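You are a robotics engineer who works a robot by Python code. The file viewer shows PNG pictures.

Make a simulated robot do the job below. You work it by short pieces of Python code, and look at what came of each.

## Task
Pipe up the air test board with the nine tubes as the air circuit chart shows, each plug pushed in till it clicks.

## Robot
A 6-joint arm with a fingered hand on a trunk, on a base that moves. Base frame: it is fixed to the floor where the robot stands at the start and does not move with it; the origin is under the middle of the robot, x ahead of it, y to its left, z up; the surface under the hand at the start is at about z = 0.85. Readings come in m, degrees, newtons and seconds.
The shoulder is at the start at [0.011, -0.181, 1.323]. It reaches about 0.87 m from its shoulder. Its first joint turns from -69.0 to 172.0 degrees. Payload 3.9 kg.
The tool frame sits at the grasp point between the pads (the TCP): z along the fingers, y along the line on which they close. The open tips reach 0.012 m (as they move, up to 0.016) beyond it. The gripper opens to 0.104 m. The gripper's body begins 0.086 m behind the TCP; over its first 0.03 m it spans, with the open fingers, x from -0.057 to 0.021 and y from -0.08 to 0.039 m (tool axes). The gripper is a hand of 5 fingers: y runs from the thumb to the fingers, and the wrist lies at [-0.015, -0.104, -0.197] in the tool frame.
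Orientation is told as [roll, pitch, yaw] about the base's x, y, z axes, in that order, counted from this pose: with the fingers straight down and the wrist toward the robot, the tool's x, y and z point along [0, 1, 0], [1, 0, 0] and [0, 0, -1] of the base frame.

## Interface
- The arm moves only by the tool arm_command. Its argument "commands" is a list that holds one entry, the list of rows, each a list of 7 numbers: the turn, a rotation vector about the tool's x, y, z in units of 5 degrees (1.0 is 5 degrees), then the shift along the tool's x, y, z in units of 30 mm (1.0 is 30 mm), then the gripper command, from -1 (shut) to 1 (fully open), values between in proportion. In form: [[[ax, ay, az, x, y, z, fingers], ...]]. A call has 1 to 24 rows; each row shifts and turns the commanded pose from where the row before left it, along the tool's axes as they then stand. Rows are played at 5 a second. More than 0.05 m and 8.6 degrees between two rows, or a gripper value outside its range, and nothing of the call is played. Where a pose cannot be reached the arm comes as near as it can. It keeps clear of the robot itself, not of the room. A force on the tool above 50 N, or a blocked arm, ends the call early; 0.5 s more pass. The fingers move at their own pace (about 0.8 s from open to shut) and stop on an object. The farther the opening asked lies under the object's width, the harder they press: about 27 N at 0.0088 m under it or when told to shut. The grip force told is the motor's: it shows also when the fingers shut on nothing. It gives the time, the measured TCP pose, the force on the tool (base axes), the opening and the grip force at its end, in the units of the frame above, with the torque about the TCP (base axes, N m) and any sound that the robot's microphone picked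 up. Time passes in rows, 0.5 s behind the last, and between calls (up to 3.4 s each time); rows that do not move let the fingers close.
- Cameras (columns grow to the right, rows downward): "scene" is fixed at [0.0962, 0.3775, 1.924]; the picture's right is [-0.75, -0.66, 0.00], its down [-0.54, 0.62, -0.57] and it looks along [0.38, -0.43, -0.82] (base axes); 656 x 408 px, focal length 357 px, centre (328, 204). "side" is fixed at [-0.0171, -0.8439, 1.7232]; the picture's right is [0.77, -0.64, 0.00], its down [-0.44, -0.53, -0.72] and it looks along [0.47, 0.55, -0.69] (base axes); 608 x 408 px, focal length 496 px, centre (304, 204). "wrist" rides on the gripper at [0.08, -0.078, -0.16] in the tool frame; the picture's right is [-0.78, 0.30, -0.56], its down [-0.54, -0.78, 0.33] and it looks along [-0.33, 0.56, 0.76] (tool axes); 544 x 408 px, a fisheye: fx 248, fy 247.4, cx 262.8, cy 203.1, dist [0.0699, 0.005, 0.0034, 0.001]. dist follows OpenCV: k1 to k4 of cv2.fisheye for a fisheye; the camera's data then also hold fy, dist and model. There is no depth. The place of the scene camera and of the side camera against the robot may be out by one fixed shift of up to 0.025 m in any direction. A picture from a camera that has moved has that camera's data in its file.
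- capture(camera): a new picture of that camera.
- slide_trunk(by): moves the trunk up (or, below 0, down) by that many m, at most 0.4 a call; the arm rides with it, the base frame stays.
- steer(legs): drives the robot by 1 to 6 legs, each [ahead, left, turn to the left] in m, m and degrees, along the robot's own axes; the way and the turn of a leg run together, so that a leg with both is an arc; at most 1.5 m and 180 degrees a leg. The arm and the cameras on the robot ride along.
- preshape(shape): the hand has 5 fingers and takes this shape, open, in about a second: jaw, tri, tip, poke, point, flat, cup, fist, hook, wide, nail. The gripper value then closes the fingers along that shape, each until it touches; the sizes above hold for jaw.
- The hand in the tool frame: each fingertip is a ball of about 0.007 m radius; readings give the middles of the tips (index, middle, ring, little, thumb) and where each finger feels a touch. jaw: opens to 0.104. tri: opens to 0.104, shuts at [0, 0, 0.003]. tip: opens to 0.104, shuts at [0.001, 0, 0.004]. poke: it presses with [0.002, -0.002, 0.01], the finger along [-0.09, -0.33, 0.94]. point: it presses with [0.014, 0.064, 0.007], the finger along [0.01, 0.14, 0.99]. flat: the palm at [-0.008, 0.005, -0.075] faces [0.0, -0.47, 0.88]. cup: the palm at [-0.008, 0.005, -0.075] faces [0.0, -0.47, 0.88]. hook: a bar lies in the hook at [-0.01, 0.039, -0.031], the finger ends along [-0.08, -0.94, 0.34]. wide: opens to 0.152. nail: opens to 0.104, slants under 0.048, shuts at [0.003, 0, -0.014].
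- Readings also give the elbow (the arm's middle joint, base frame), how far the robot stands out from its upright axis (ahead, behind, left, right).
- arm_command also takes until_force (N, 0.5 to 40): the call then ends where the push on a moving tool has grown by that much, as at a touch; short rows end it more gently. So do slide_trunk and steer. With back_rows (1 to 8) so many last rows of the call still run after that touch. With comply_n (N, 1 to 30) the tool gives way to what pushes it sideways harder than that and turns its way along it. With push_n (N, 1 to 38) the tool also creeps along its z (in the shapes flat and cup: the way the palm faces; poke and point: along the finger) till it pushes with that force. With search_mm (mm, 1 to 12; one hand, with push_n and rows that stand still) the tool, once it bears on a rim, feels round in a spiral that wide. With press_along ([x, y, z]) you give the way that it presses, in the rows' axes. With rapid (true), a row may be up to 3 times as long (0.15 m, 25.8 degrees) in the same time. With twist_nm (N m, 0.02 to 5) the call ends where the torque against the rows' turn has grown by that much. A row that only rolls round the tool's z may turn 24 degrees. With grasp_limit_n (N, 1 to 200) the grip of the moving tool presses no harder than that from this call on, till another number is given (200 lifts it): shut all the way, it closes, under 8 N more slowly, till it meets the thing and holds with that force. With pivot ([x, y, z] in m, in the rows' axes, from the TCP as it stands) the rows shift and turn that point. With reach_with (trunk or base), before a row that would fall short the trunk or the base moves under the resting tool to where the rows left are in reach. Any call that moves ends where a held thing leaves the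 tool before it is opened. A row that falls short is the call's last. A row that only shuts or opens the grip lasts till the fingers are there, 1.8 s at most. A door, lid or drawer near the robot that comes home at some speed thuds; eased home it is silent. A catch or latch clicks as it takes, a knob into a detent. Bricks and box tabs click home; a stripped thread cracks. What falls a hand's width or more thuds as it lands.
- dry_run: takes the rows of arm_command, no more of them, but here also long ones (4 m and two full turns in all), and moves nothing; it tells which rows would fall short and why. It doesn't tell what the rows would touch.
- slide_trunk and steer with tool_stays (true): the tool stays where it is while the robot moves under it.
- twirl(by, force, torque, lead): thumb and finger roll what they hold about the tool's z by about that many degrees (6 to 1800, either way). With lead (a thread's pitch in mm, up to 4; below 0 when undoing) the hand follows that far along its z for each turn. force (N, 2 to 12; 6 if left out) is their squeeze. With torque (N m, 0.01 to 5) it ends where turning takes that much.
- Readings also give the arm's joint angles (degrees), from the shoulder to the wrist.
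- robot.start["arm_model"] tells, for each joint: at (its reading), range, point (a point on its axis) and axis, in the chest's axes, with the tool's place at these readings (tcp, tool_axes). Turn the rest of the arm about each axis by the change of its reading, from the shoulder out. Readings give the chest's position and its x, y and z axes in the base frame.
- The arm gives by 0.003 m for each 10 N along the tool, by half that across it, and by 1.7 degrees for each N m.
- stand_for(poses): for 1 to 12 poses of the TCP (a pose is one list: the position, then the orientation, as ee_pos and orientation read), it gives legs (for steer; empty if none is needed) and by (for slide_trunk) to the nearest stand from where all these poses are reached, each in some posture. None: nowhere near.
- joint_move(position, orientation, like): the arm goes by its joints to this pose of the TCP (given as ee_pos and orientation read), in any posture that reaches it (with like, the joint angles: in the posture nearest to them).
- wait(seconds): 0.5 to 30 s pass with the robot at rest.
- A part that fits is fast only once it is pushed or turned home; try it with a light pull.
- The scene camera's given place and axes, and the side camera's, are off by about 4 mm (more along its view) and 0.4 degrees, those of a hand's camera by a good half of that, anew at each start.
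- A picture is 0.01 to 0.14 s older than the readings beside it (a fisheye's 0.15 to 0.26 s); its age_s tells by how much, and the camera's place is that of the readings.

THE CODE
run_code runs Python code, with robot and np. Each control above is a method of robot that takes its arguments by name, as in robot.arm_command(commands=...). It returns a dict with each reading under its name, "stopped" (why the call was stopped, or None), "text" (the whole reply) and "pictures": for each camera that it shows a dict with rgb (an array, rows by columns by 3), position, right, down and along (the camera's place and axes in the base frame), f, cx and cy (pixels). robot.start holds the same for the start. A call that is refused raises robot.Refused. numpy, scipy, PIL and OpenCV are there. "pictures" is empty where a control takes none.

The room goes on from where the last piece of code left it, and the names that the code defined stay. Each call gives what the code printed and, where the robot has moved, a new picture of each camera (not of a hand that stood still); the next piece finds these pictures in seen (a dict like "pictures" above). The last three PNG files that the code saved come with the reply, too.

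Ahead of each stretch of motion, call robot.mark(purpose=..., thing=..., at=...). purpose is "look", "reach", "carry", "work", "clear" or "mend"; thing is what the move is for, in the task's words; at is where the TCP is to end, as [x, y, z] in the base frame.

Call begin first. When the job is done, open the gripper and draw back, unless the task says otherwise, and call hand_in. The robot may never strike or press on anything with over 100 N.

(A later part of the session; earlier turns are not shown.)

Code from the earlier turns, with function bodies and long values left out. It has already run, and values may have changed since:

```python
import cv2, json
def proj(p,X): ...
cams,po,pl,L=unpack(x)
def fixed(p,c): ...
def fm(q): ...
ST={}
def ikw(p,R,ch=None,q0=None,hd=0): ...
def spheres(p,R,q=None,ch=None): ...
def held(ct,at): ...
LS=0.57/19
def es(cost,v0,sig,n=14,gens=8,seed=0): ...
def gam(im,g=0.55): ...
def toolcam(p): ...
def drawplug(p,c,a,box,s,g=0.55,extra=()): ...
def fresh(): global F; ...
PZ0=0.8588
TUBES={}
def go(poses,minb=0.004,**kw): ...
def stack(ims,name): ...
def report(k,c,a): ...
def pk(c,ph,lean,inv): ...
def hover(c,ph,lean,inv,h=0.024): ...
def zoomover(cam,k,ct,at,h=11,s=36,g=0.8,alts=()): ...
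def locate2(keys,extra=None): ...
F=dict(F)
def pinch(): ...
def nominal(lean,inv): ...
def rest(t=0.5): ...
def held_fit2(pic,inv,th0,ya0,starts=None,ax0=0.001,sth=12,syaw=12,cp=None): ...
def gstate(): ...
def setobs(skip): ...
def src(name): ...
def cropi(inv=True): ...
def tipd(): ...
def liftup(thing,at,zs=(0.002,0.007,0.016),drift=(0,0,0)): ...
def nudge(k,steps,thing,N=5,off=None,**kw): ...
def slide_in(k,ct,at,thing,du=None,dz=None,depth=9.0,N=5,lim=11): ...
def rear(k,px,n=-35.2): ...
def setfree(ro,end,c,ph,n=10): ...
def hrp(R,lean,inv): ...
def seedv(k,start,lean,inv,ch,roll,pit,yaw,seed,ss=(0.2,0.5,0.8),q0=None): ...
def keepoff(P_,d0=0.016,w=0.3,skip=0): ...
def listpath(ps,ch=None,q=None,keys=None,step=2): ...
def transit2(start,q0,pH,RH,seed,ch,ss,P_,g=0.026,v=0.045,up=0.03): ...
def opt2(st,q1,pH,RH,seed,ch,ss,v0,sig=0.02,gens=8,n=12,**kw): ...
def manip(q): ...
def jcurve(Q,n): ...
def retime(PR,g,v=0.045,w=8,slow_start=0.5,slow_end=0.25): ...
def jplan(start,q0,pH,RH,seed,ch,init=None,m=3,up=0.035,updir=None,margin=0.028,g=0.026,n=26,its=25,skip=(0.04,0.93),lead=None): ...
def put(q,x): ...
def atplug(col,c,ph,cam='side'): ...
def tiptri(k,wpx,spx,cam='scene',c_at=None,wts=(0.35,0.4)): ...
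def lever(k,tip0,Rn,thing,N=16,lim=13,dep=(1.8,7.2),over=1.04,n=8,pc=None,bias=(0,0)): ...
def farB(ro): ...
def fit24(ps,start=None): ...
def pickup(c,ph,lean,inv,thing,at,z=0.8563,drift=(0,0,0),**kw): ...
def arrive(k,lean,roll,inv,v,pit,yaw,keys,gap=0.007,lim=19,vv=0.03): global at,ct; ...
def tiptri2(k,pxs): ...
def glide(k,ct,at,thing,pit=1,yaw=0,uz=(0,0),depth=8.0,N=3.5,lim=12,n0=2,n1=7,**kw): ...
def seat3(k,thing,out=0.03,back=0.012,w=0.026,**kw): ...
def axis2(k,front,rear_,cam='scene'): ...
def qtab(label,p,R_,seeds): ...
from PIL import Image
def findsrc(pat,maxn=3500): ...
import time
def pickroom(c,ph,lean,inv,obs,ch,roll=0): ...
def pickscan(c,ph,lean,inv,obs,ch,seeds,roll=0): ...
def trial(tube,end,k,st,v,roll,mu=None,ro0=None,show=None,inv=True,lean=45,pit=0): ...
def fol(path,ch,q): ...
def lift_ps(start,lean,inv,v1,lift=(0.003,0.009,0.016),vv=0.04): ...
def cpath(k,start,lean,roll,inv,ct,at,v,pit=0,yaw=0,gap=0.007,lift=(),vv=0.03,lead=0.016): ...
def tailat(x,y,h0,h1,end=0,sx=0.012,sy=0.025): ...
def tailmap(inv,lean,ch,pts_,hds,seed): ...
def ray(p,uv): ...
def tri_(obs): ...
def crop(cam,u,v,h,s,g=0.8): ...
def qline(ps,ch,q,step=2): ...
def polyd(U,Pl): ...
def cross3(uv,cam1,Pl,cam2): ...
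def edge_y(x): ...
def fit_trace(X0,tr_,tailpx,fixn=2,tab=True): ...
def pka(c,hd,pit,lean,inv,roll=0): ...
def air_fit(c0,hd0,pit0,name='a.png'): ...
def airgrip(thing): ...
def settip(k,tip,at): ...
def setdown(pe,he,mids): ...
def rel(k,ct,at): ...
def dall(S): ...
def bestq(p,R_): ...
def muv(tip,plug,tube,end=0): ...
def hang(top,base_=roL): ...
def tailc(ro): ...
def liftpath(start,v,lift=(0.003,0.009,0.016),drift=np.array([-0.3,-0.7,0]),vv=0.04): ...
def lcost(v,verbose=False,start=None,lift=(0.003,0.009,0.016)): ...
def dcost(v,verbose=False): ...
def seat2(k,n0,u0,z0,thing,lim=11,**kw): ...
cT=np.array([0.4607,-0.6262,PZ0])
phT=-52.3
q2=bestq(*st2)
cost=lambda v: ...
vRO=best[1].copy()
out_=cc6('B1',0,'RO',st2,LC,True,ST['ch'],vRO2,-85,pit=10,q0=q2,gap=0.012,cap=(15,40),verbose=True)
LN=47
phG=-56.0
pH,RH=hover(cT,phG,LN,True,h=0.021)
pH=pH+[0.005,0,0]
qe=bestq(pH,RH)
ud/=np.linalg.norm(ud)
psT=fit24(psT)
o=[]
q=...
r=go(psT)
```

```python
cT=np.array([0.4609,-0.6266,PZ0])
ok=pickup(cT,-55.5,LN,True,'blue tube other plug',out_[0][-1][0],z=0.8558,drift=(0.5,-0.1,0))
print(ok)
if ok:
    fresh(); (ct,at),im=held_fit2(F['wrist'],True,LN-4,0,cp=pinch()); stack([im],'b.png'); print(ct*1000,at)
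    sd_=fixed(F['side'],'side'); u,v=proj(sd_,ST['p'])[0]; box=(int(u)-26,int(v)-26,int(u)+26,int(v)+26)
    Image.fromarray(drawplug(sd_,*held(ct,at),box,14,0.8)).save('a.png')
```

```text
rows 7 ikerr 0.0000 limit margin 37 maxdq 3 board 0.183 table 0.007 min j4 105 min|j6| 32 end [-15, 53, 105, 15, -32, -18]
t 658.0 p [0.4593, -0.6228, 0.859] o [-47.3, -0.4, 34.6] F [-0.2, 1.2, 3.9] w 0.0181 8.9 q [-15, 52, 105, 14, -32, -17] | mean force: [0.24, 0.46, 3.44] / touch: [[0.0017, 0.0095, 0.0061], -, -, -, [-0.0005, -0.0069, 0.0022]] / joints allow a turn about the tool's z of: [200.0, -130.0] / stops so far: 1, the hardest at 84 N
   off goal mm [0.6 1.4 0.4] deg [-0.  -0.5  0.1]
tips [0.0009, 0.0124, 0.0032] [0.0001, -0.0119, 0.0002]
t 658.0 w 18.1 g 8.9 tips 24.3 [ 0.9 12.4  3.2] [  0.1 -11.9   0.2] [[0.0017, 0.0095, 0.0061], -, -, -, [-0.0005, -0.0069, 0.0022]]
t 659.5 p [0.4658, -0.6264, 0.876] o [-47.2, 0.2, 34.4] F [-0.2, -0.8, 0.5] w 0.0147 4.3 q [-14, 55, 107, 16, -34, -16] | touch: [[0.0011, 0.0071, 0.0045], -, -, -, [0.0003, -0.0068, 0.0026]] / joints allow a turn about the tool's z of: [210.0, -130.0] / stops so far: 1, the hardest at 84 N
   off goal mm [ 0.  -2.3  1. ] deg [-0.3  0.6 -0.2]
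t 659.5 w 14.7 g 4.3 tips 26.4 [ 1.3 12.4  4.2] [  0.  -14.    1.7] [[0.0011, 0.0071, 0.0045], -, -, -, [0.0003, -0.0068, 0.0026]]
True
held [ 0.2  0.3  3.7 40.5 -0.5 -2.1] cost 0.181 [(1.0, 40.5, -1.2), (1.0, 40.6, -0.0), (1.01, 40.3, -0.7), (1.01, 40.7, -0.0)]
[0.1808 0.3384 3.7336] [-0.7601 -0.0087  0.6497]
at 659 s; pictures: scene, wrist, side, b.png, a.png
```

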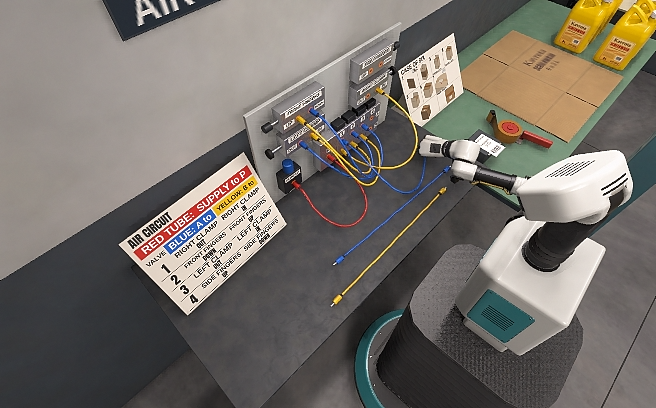

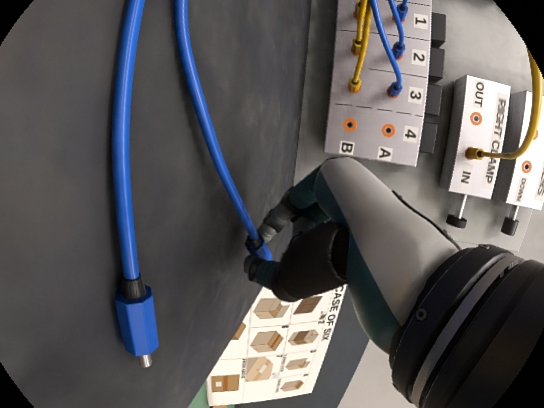

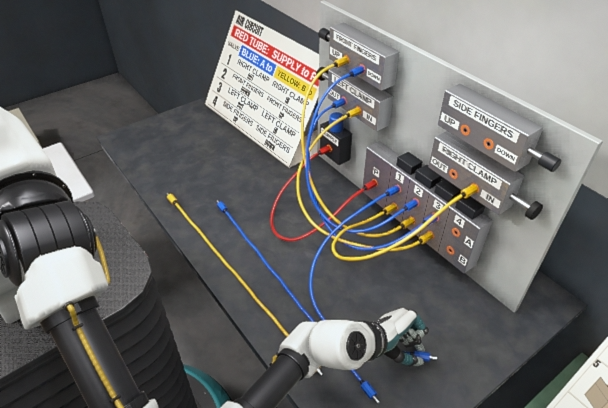

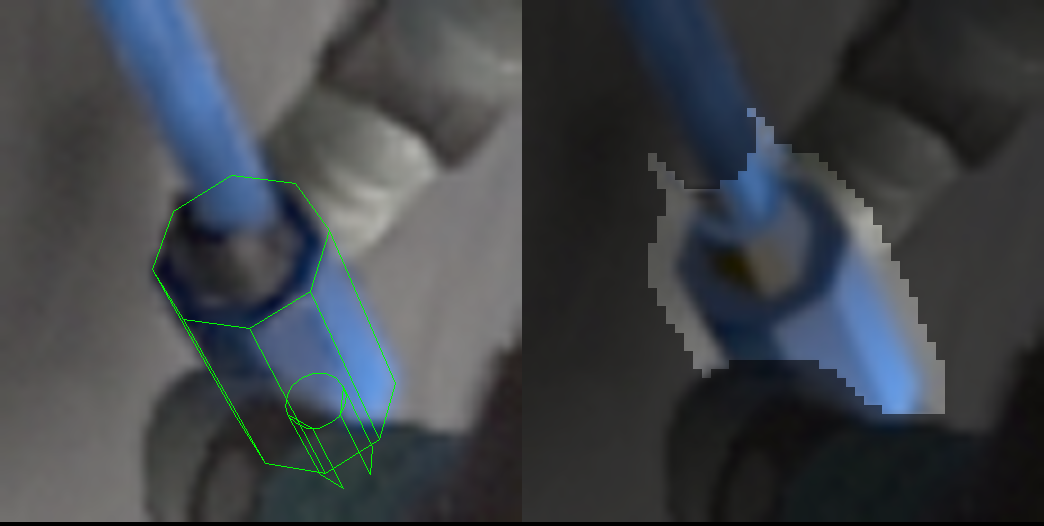

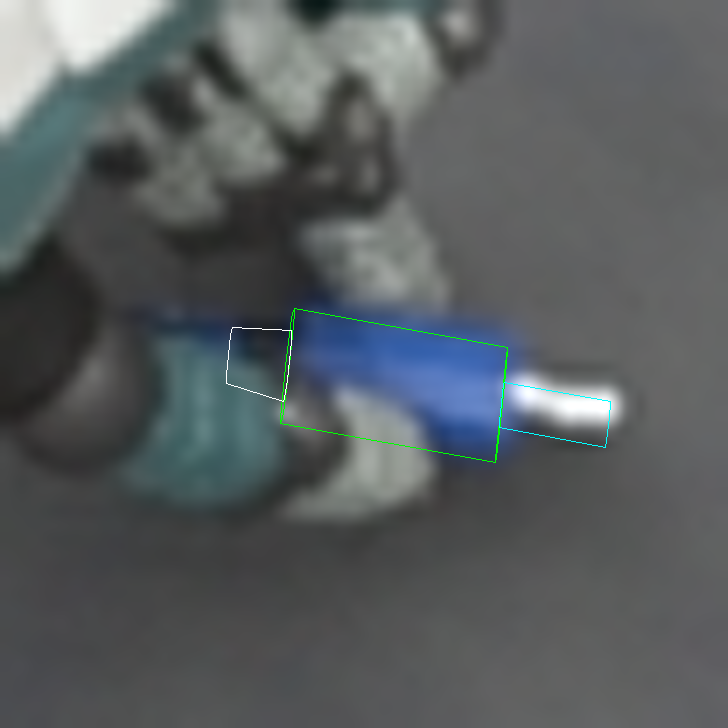

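```python
LC=39.5
roY=TUBES['B1'].copy(); setobs('B1'); ctn,atn=nominal(LC,True); c1=ST['p']+ST['R']@(ctn+atn*0.003); a1=ST['R']@atn
c0=roY.X[1].copy(); aa=(roY.X[0]-roY.X[1])/LS
for s in np.linspace(0,1,6)[1:]:
    a=aa+(a1-aa)*s; roY.hold(0,c0+(c1-c0)*s,a/np.linalg.norm(a)); roY.step()
st2=(ST['p'].copy(),ST['R'].copy()); q2=ST['q'].copy()
def manipc(v):
    ps=cpath('RO',st2,LC,-88,True,ctn,atn,v,10,0,0.013,(),0.03); q=q2.copy(); m=[]
    for p,R_,g in ps[:14]: q,e=ikw(p,R_,ST['ch'],q); m.append(manip(q))
    return ((np.maximum(0,0.15-np.array(m))/0.03)**2).sum()
cost=lambda v: cc6('B1',0,'RO',st2,LC,True,ST['ch'],v,-88,pit=10,q0=q2,gap=0.013,cap=(15,40),ro0=roY,lift=(),hw=1.2)+manipc(v)
v0=vRO.copy(); v0[:6]=[0.485,-0.645,0.915,-28,-32,22]
t_=time.time(); print(cost(v0)); best=es(cost,v0,[0.012,0.012,0.012,6,6,4]*3,n=12,gens=11); print(best[0],best[1].round(3).tolist(),time.time()-t_)
vRO=best[1].copy(); out_=cc6('B1',0,'RO',st2,LC,True,ST['ch'],vRO,-88,pit=10,q0=q2,gap=0.013,cap=(15,40),ro0=roY,lift=(),verbose=True); qline(out_[0],ST['ch'],q2,step=3)
```

```text
9.244932561513474
8.189669579049362 [0.48, -0.647, 0.913, -24.765, -32.928, 26.439, 0.483, -0.647, 1.096, -24.254, -66.895, 38.312, 0.529, -0.523, 1.156, 14.975, -89.337, 26.396] 61.21972036361694
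cost 8.19 len 0.46 pen 0.00 hook 0.42 (up 0.032 hard 0.21) hand 0.00
 pivot [6, 5, 4, 4, 4, 5, 4, 3, 2, 1, 0, -1, -2, -2, -1, 2, 6, 11, 13, 14] 
 other [1, -3, -7, -10, -14, -19, -21, -21, -21, -21, -22, -23, -23, -24, -23, -21, -20, -15, -12, -11] far end [ 0.667 -0.359  0.985 -3.684]
 twist [-2, -3, -4, -3, -2, 2, 5, 8, 11, 15, 19, 24, 31, 37, 40, 40, 35, 32, 31, 30]
 hand-tube [102, 96, 90, 82, 73, 63, 49, 35, 25, 18, 11, 10, 10, 12, 15, 22, 29, 38, 12, 3] 
 plug-tube [204, 201, 197, 190, 182, 170, 155, 140, 127, 114, 101, 86, 69, 54, 43, 34, 27, 30, 37, 39] 
 tip [198, 195, 192, 190, 188, 186, 185, 182, 170, 160, 153, 135, 115, 98, 81, 62, 43, 35, 22, 10] 
 own tube [54, 52, 50, 48, 48, 47, 46, 46, 46, 46, 45, 45, 44, 44, 45, 47, 50, 54, 56, 57] [('Y2', 14, [-0.01, -0.01, 0.04]), ('B2', 14, [-0.0, -0.0, 0.01]), ('B3', 15, [-0.01, -0.01, 0.02]), ('Y3', 15, [-0.0, -0.0, 0.0]), ('Y1', 7, [-0.07, -0.01, 0.06]), ('Y1', 15, [-0.0, 0.02, -0.0])]
rows 20 err 0.0000 margin 18 maxdq 11 board 0.025 table 0.027 plugs 0.055 j2 -5 j4 82 end [45, -5, 82, -45, -81, -131] {'B3': (2, 19), 'Y1': (9, 11)}
0 [ 0.47 -0.63  0.88] [-14, 55, 106, 16, -34, -21] e0.000 m0.18
3 [ 0.47 -0.64  0.91] [-12, 55, 109, 12, -40, -40] e0.000 m0.18
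6 [ 0.48 -0.65  0.97] [-6, 51, 113, 4, -54, -58] e0.000 m0.18
9 [ 0.49 -0.64  1.06] [9, 38, 116, -11, -72, -81] e0.000 m0.25
12 [ 0.51 -0.58  1.13] [18, 25, 120, -17, -76, -111] e0.000 m0.29
15 [ 0.56 -0.51  1.14] [31, 5, 114, -25, -82, -140] e0.000 m0.38
18 [ 0.62 -0.48  1.11] [44, -5, 86, -44, -81, -133] e0.000 m0.42
at 659 s; pictures: a.png
```

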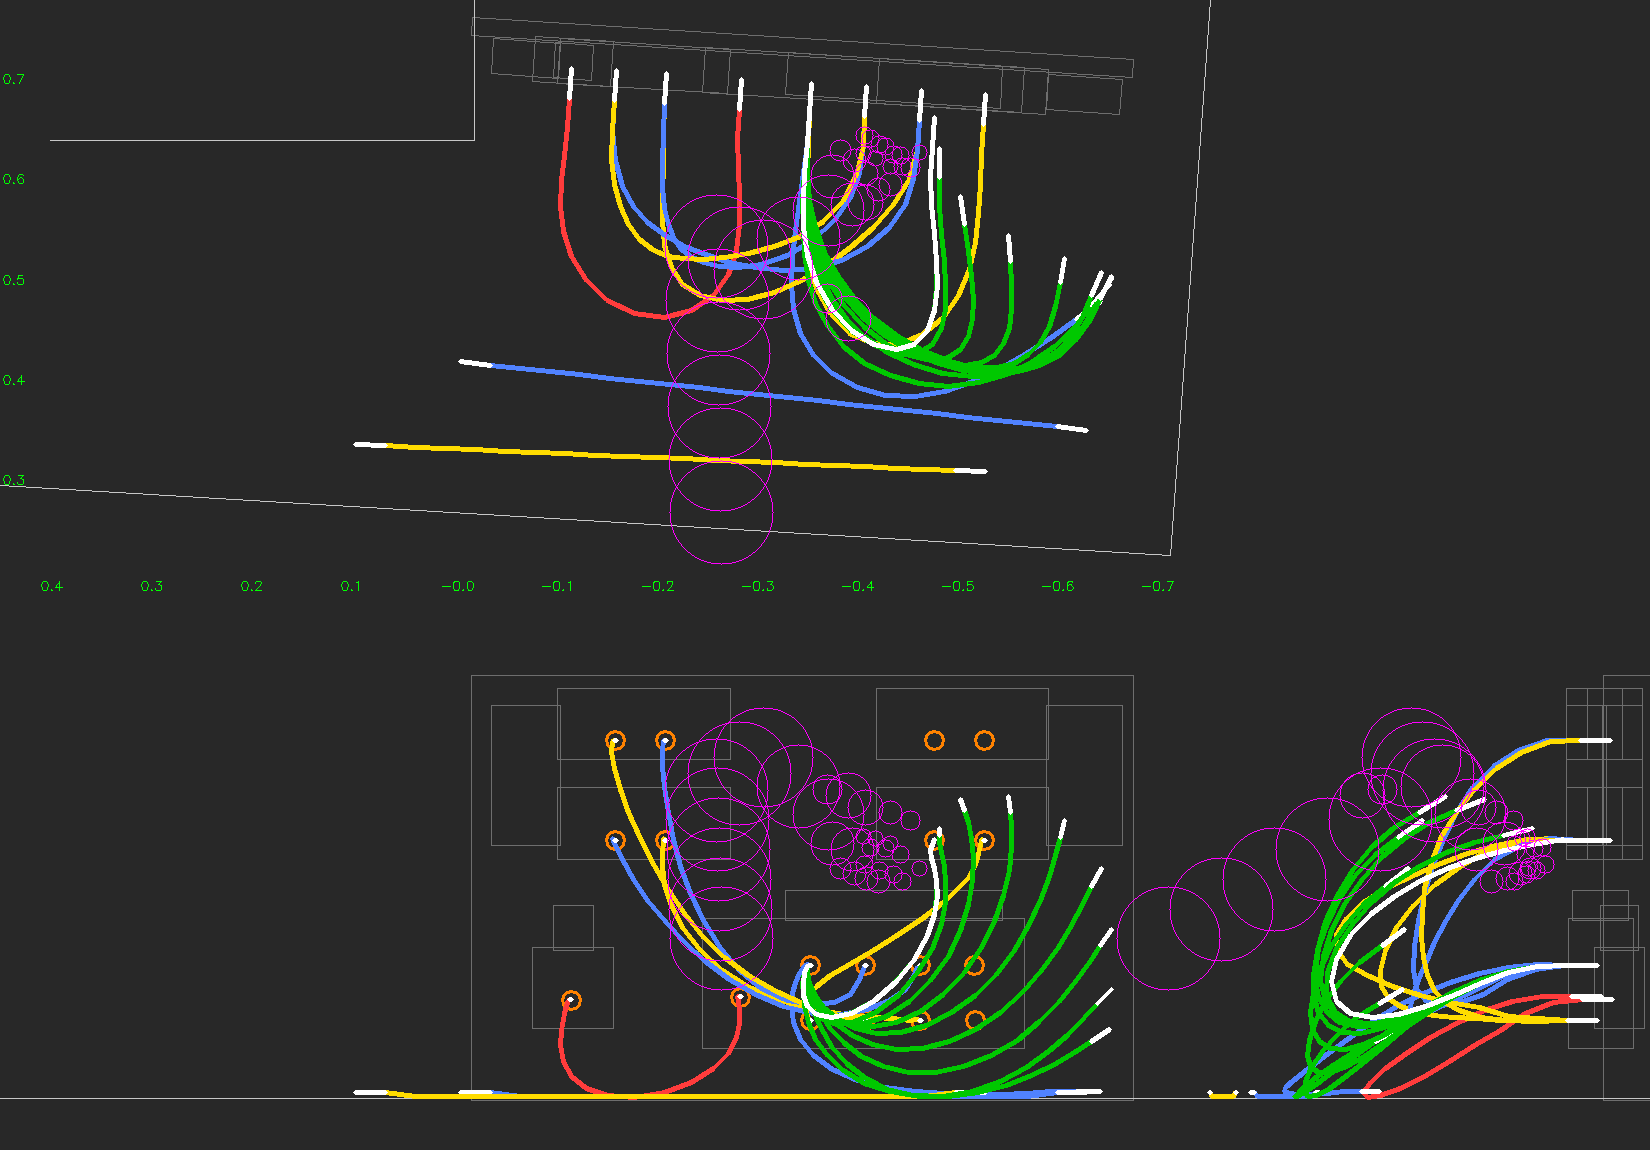

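```python
out_=cc6('B1',0,'RO',st2,LC,True,ST['ch'],vRO,-82,pit=6,q0=q2,gap=0.014,cap=(15,40),ro0=roY,lift=(),verbose=True)
robot.mark(purpose='carry',thing='blue tube other plug',at=[float(x) for x in out_[0][-1][0]])
r=arrive('RO',LC,-82,True,vRO,6,0,['RO','SU','SD','A4','B4'],gap=0.014,lim=17)
```

```text
cost 10.42 len 0.46 pen 0.00 hook 0.42 (up 0.032 hard 0.21) hand 0.00
 pivot [6, 5, 4, 4, 4, 5, 4, 3, 2, 1, 0, -1, -2, -2, -1, 2, 7, 13, 14, 15] 
 other [1, -3, -7, -10, -14, -19, -21, -21, -21, -21, -22, -23, -23, -24, -23, -22, -20, -17, -14, -13] far end [ 0.667 -0.359  0.985 -3.684]
 twist [-2, -3, -4, -3, -2, 2, 5, 8, 11, 14, 19, 24, 31, 37, 41, 43, 41, 40, 40, 39]
 hand-tube [102, 96, 90, 82, 74, 63, 49, 36, 25, 18, 11, 10, 10, 12, 15, 23, 31, 44, 31, 22] 
 plug-tube [204, 201, 197, 190, 182, 170, 155, 140, 128, 115, 101, 86, 70, 55, 44, 35, 28, 31, 37, 39] 
 tip [198, 195, 192, 190, 188, 186, 185, 183, 170, 161, 154, 135, 116, 98, 81, 63, 44, 35, 23, 11] 
 own tube [54, 52, 50, 49, 48, 47, 46, 46, 46, 46, 45, 45, 44, 44, 45, 47, 50, 54, 56, 57] [('Y2', 14, [-0.01, -0.01, 0.03]), ('B2', 14, [-0.0, -0.0, 0.01]), ('B3', 15, [-0.01, -0.01, 0.02]), ('Y3', 15, [-0.0, -0.0, 0.0]), ('Y1', 7, [-0.05, -0.01, 0.05]), ('Y1', 15, [-0.0, 0.02, -0.0])]
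rows 20 err 0.0000 margin 19 maxdq 11 board 0.029 table 0.027 plugs 0.057 j2 -4 j4 82 end [49, -4, 82, -38, -88, -133] {'Y1': (9, 11)}
rows 20 ikerr 0.0000 limit margin 19 maxdq 11 board 0.029 table 0.027 min j4 82 min|j6| 34 end [49, -4, 82, -38, -88, -133]
t 664.3 p [0.6278, -0.4767, 1.1068] o [-77.8, 80.0, 48.5] F [0.4, 1.1, -0.6] w 0.0124 7.1 q [48, -4, 83, -38, -88, -134] | touch: [[0.0016, 0.0069, 0.0036], -, -, -, [-0.0006, -0.0069, 0.0034]] / joints allow a turn about the tool's z of: [90.0, -70.0] / stops so far: 1, the hardest at 84 N
   off goal mm [-2.9  2.3  0.1] deg [-0.1 -0.2  0. ]
t 664.3 w 12.4 g 7.1 tips 25.0 [ 0.1 12.1  3.9] [ -1.6 -12.9   2. ] [[0.0016, 0.0069, 0.0036], -, -, -, [-0.0006, -0.0069, 0.0034]]
t 664.8 w 12.4 g 7.4 tips 25.0 [ 0.1 12.1  3.9] [ -1.6 -12.9   2. ] [[0.0011, 0.0073, 0.0032], -, -, -, [0.0003, -0.0074, 0.0024]]
hand [ 0.6303 -0.4767  1.1069] shift [ 1.8  0.7 -0.1] ['SU', 'SD', 'A4', 'B4']
held [ 1.  -0.1  3.4 41.2  2.1 -8.5] cost 0.196 [(1.0, 41.3, 2.1), (1.0, 41.1, 2.1), (1.01, 41.1, 2.1), (1.25, 36.5, 1.6)]
tip (n,u,z) mm [-14.5   1.2  -1.8] pitch 4.0 yaw -1.3
at 665 s; pictures: scene, wrist, side, b.png, a.png
```

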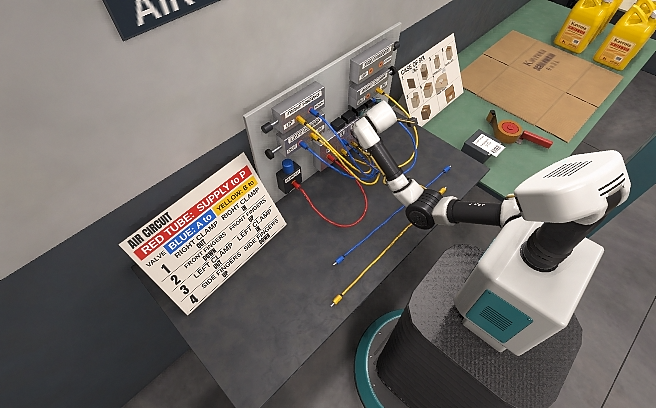

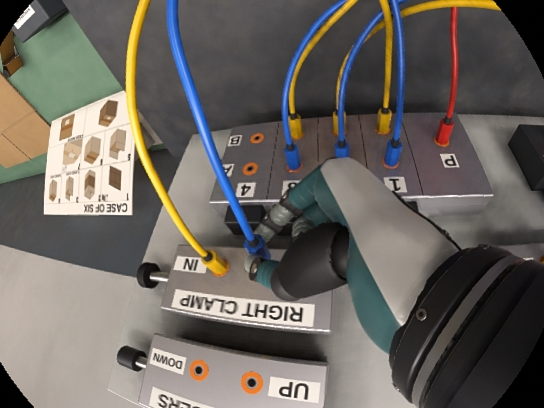

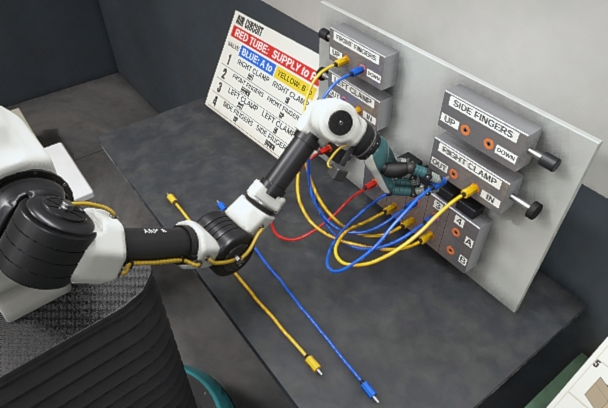

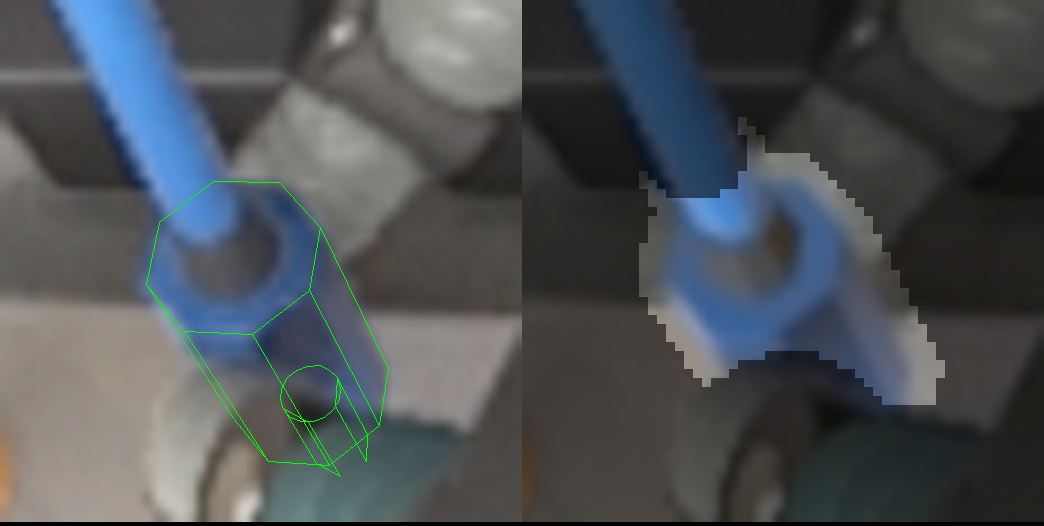

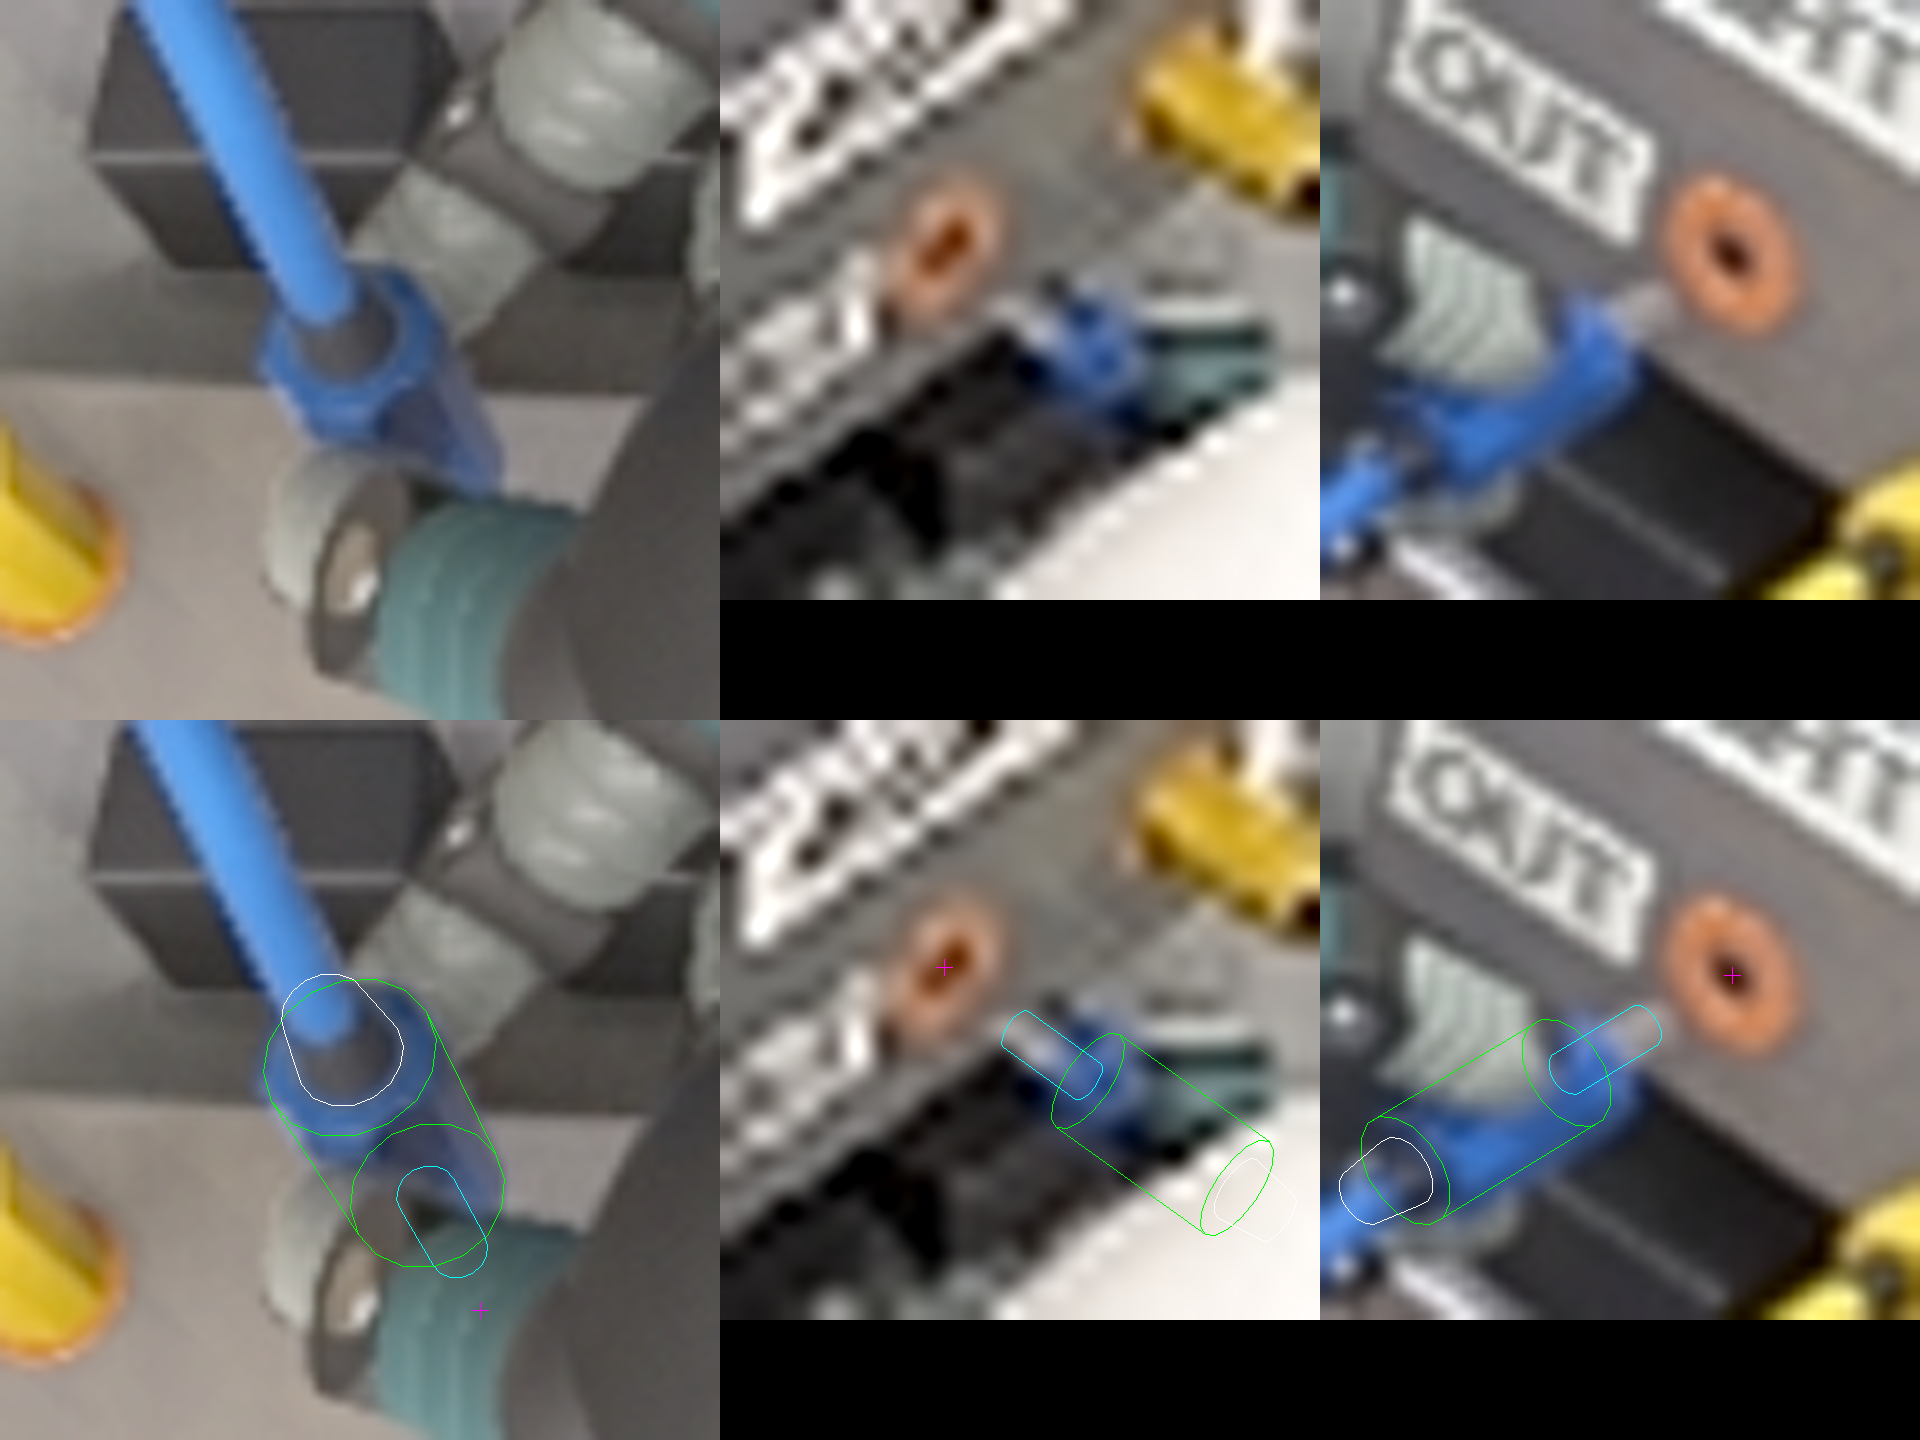

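```python
t1=tiptri2('RO',{'side':(1664,298),'scene':(997,298)})
ct2=settip('RO',t1,at); print(ct2*1000, (ct2-ct)*1000)
cam_=np.array([0.08,-0.078,-0.16]); rv=(ct-cam_)/np.linalg.norm(ct-cam_); print('ray 3mm',rel('RO',ct+rv*0.003,at))
A_=zoomover('side','RO',ct2,at,h=18,s=22); B_=zoomover('scene','RO',ct2,at,h=11,s=36)
Image.fromarray(np.vstack([A_,B_])).save('a.png')
```

```text
tip [-10.9   1.   -2.1] res [ 0.  -0.   0.   0.1]
[-1.5594  0.5934  5.8426] [-2.5519  0.6559  2.4895]
ray 3mm [-11.8   0.2  -2.8]
at 665 s; pictures: a.png
```

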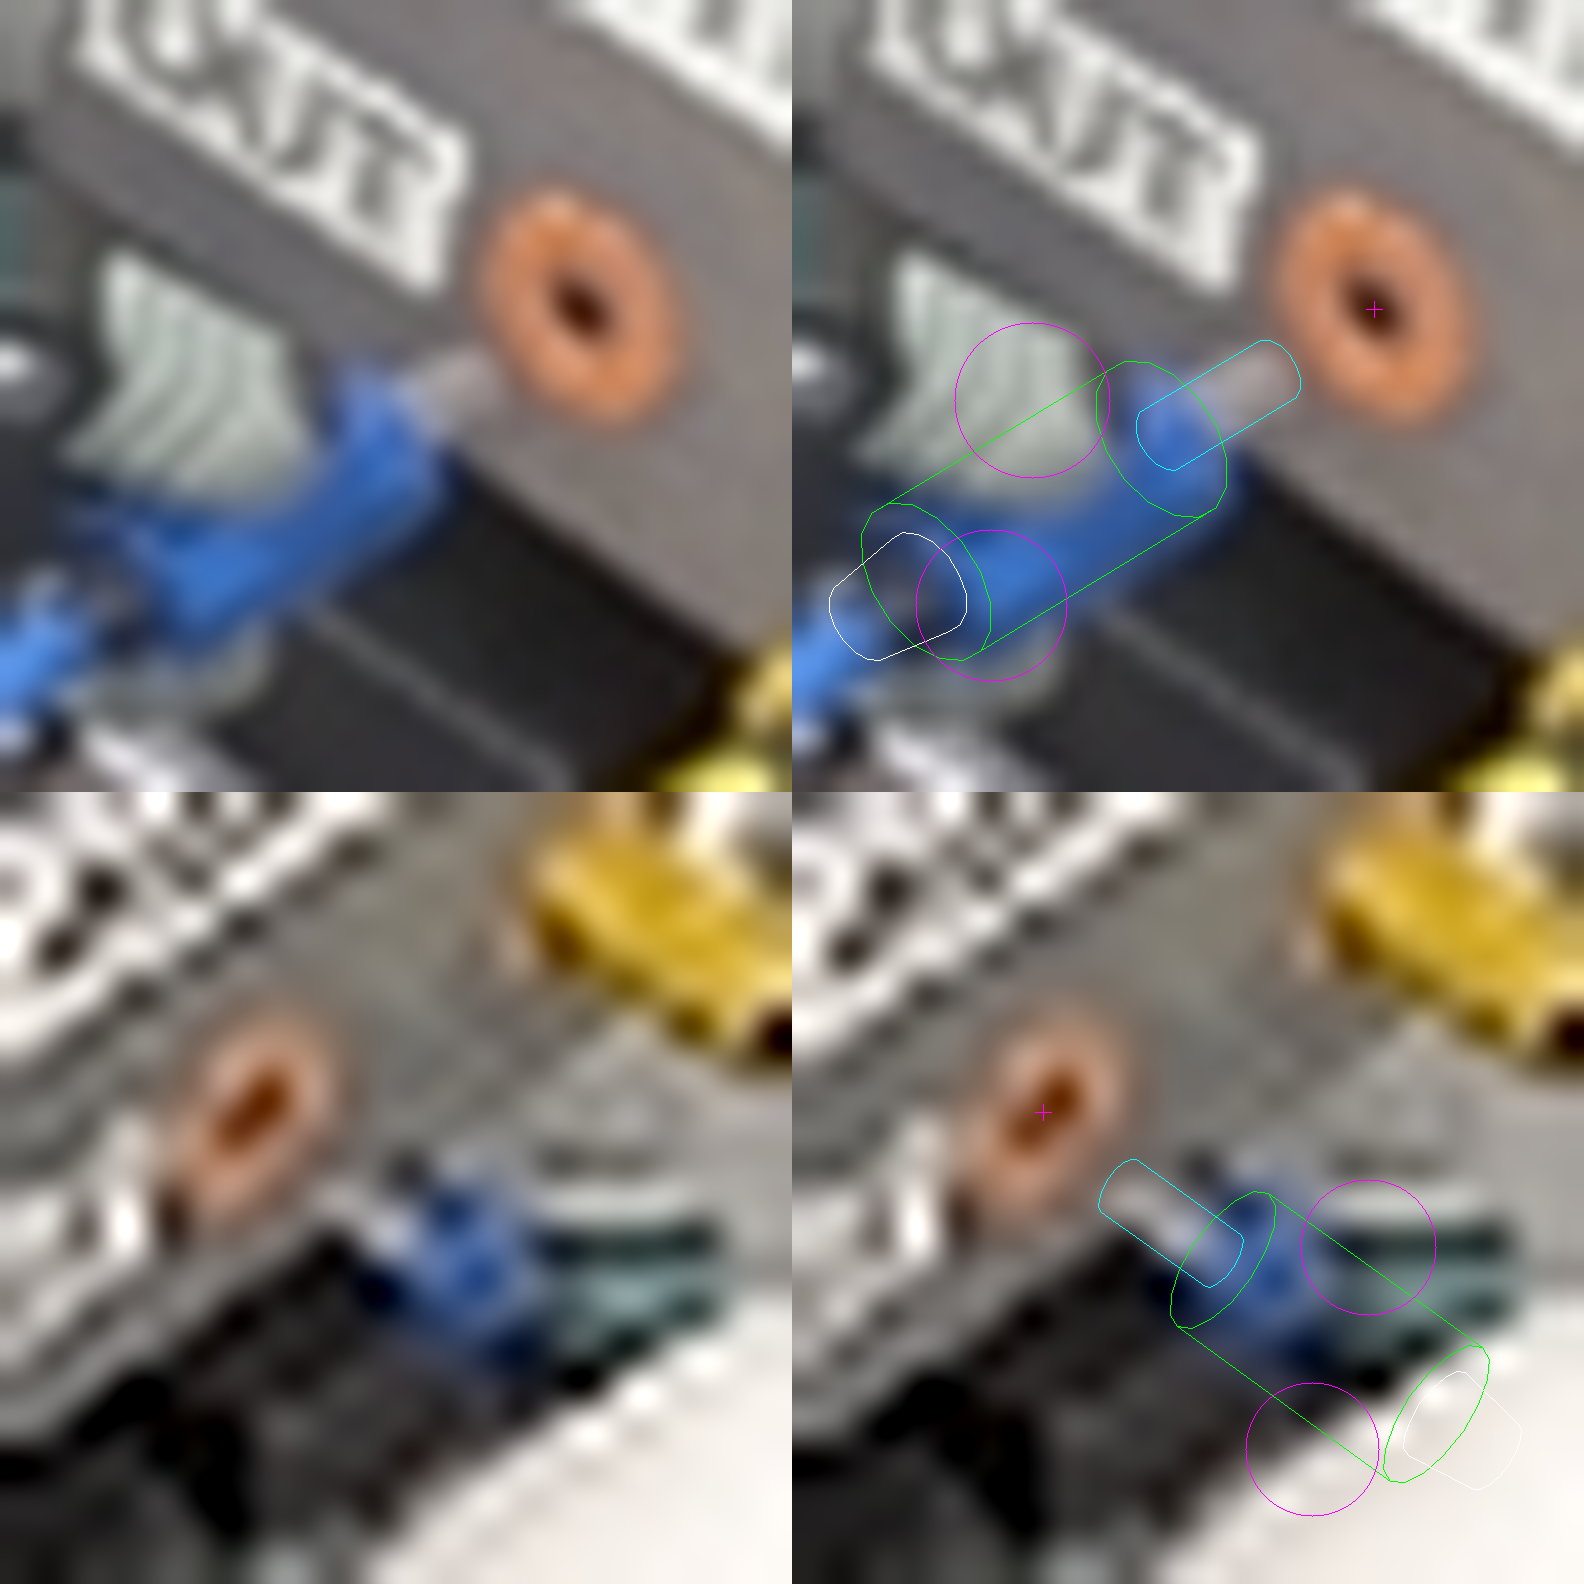

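```python
ct=settip('RO',(-11.0,0.7,-2.2),at)
r=glide('RO',ct,at,'blue tube other plug',pit=2.5,yaw=0,uz=(0,0),depth=9,N=4.5,lim=14,n0=3,n1=8)
gstate(); rest(); fresh(); gstate(); print(ST['r']['wrist_force']); locate2(['SU','SD','A4','B4']); report('RO',ct,at)
A_=zoomover('side','RO',ct,at,h=18,s=22); Image.fromarray(A_).save('a.png')
```

```text
rows 11 ikerr 0.0000 limit margin 19 maxdq 1 board 0.011 table 0.124 min j4 78 min|j6| 87 end [52, -3, 78, -36, -87, -134]
t 667.1 p [0.6412, -0.4801, 1.109] o [-68.5, 80.6, 58.5] F [-1.8, 0.2, -0.3] w 0.0136 11.0 q [51, -4, 80, -37, -89, -134] | touch: [[0.0024, 0.0068, 0.0028], -, -, -, [0.0005, -0.0079, 0.0023]] / joints allow a turn about the tool's z of: [100.0, -70.0] / stops so far: 1, the hardest at 84 N / stopped in row 9: the force on the tool changed by as much as was asked; the commanded pose now lies on the row's line, as far along as the tool got
   off goal mm [-8.9 -0.7 -0.9] deg [ 0.4  0.2 -0.5]
t 667.1 w 13.6 g 11.0 tips 25.0 [ 1.6 11.6  2.3] [  0.9 -13.4   2.5] [[0.0024, 0.0068, 0.0028], -, -, -, [0.0005, -0.0079, 0.0023]]
t 667.6 w 12.7 g 9.9 tips 26.1 [ 1.  12.1  4.3] [  1.4 -14.    3.1] [[0.0004, 0.0067, 0.0035], -, -, -, [-0.0003, -0.0081, 0.0032]]
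[-2.2, 0.0, -0.5]
hand [ 0.6427 -0.4792  1.1089] shift [1.9 0.9 1.1] ['SU', 'SD', 'A4', 'B4']
tip (n,u,z) mm [ 1.6 -0.4 -1.2] pitch 2.2 yaw -0.2
at 668 s; pictures: scene, wrist, side, a.png
```

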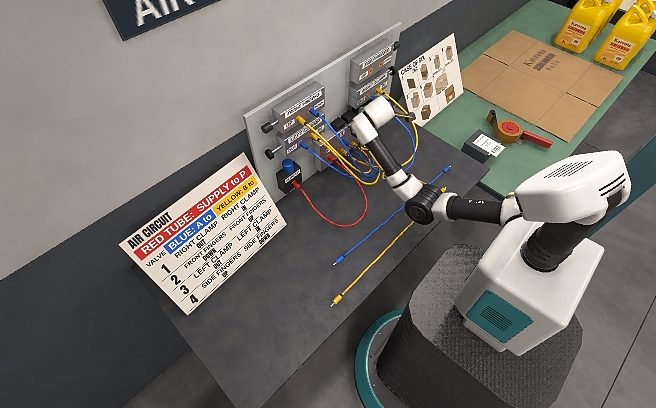

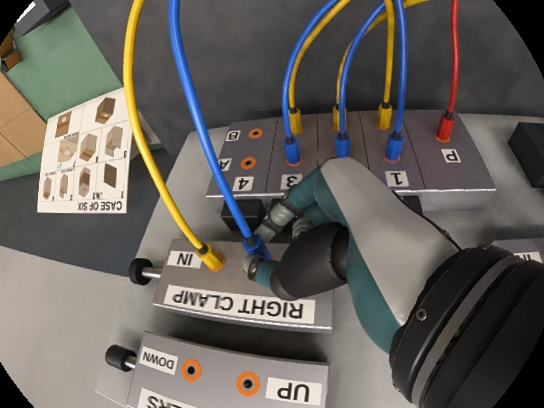

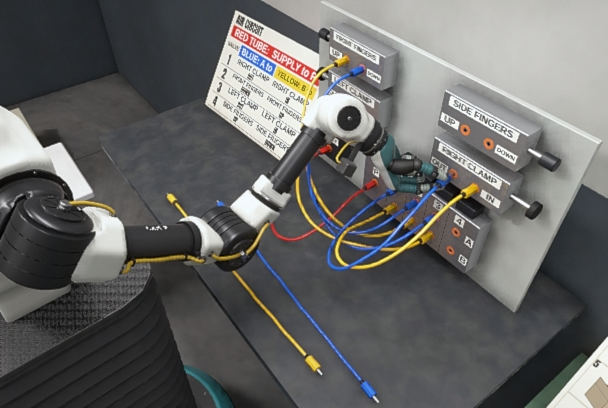

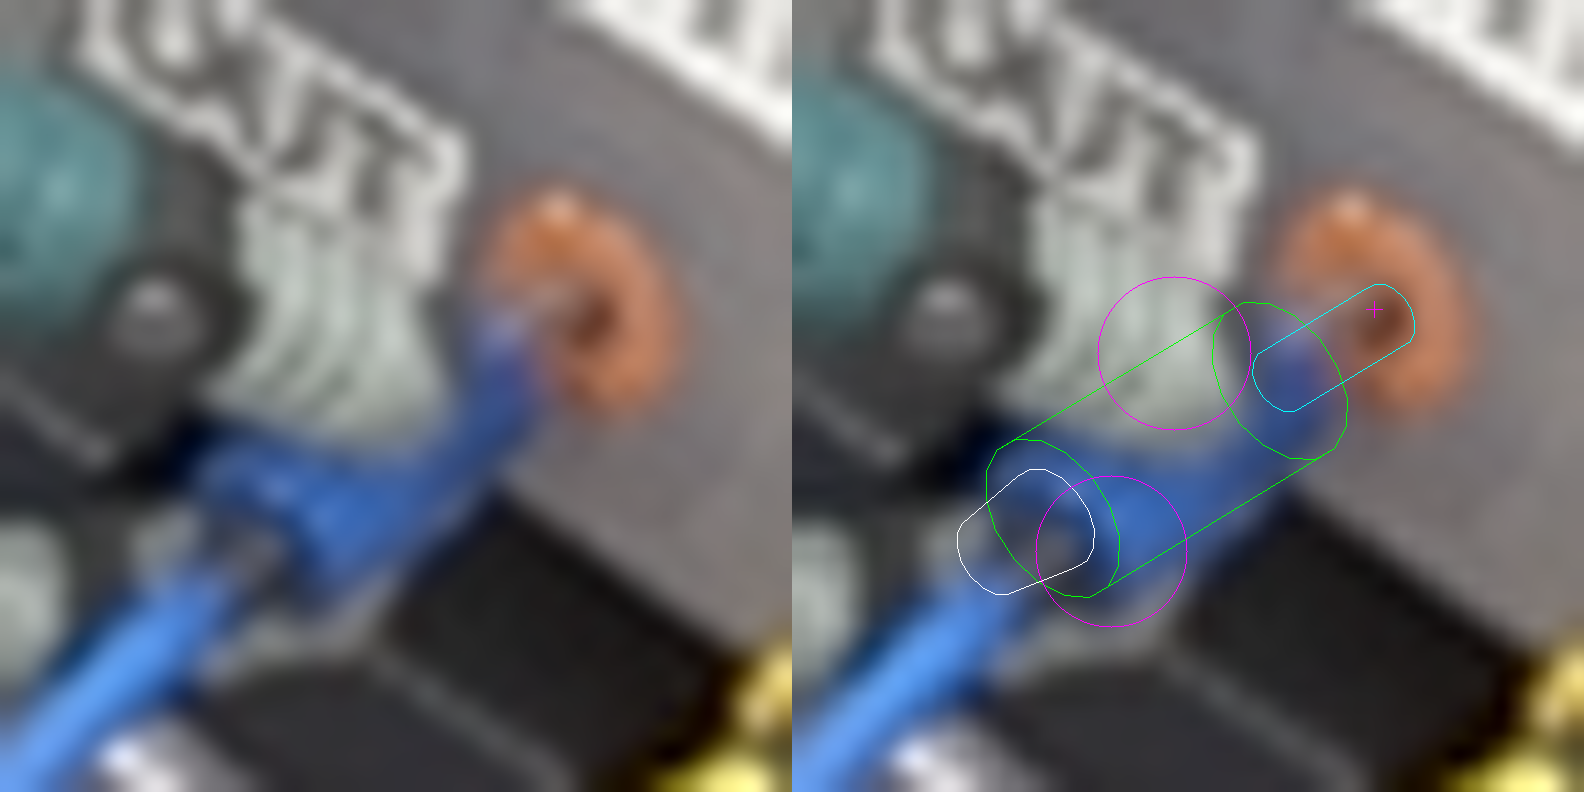

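```python
ctP,atP=ct.copy(),at.copy()
(c3,a3),im=held_fit2(F['wrist'],True,35,2,cp=pinch()); stack([im],'b.png'); report('RO',c3,a3)
rv=(c3-cam_)/np.linalg.norm(c3-cam_); c4=c3+rv*0.003; report('RO',c4,a3)
A_=zoomover('side','RO',c4,a3,h=18,s=22); B_=zoomover('scene','RO',c4,a3,h=11,s=36)
Image.fromarray(np.vstack([A_,B_])).save('a.png')
Image.fromarray(np.hstack([cv2.resize(gam(F['wrist']['rgb'][205:285,215:295],0.6),None,fx=9,fy=9,interpolation=cv2.INTER_CUBIC),drawplug(toolcam(F['wrist']),c4,a3,(215,205,295,285),9,0.6,[ST['R'].T@(po['RO']-ST['p'])])])).save('c.png')
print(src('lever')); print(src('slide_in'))
```

```text
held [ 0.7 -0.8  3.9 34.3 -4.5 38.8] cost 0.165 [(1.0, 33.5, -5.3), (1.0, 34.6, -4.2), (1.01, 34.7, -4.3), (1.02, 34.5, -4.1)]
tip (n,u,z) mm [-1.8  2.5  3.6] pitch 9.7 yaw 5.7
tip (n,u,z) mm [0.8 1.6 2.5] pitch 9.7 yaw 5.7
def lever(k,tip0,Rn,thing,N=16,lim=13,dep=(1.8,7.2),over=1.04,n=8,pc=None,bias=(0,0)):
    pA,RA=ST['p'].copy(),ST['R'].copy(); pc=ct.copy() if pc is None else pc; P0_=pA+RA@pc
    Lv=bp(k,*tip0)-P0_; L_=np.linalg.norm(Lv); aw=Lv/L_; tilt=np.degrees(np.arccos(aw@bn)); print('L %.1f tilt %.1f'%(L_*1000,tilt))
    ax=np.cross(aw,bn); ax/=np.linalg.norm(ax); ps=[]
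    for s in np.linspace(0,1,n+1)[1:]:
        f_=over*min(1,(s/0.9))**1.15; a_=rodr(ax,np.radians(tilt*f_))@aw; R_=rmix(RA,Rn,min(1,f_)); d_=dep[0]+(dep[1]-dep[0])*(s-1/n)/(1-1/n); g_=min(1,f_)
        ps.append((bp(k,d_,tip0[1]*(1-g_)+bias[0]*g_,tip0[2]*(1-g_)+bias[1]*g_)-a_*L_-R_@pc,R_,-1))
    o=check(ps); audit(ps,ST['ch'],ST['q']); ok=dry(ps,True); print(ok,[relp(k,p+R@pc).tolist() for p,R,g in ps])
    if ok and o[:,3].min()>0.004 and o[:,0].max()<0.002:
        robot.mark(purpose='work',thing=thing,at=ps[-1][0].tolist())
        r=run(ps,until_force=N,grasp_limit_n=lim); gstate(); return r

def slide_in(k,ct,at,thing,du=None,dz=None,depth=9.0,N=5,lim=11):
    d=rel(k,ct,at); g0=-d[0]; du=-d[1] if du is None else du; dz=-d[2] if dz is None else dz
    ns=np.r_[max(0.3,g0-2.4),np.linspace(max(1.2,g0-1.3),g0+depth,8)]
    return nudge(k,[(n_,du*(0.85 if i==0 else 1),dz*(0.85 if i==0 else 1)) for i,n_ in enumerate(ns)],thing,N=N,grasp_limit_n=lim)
at 668 s; pictures: b.png, a.png, c.png
```

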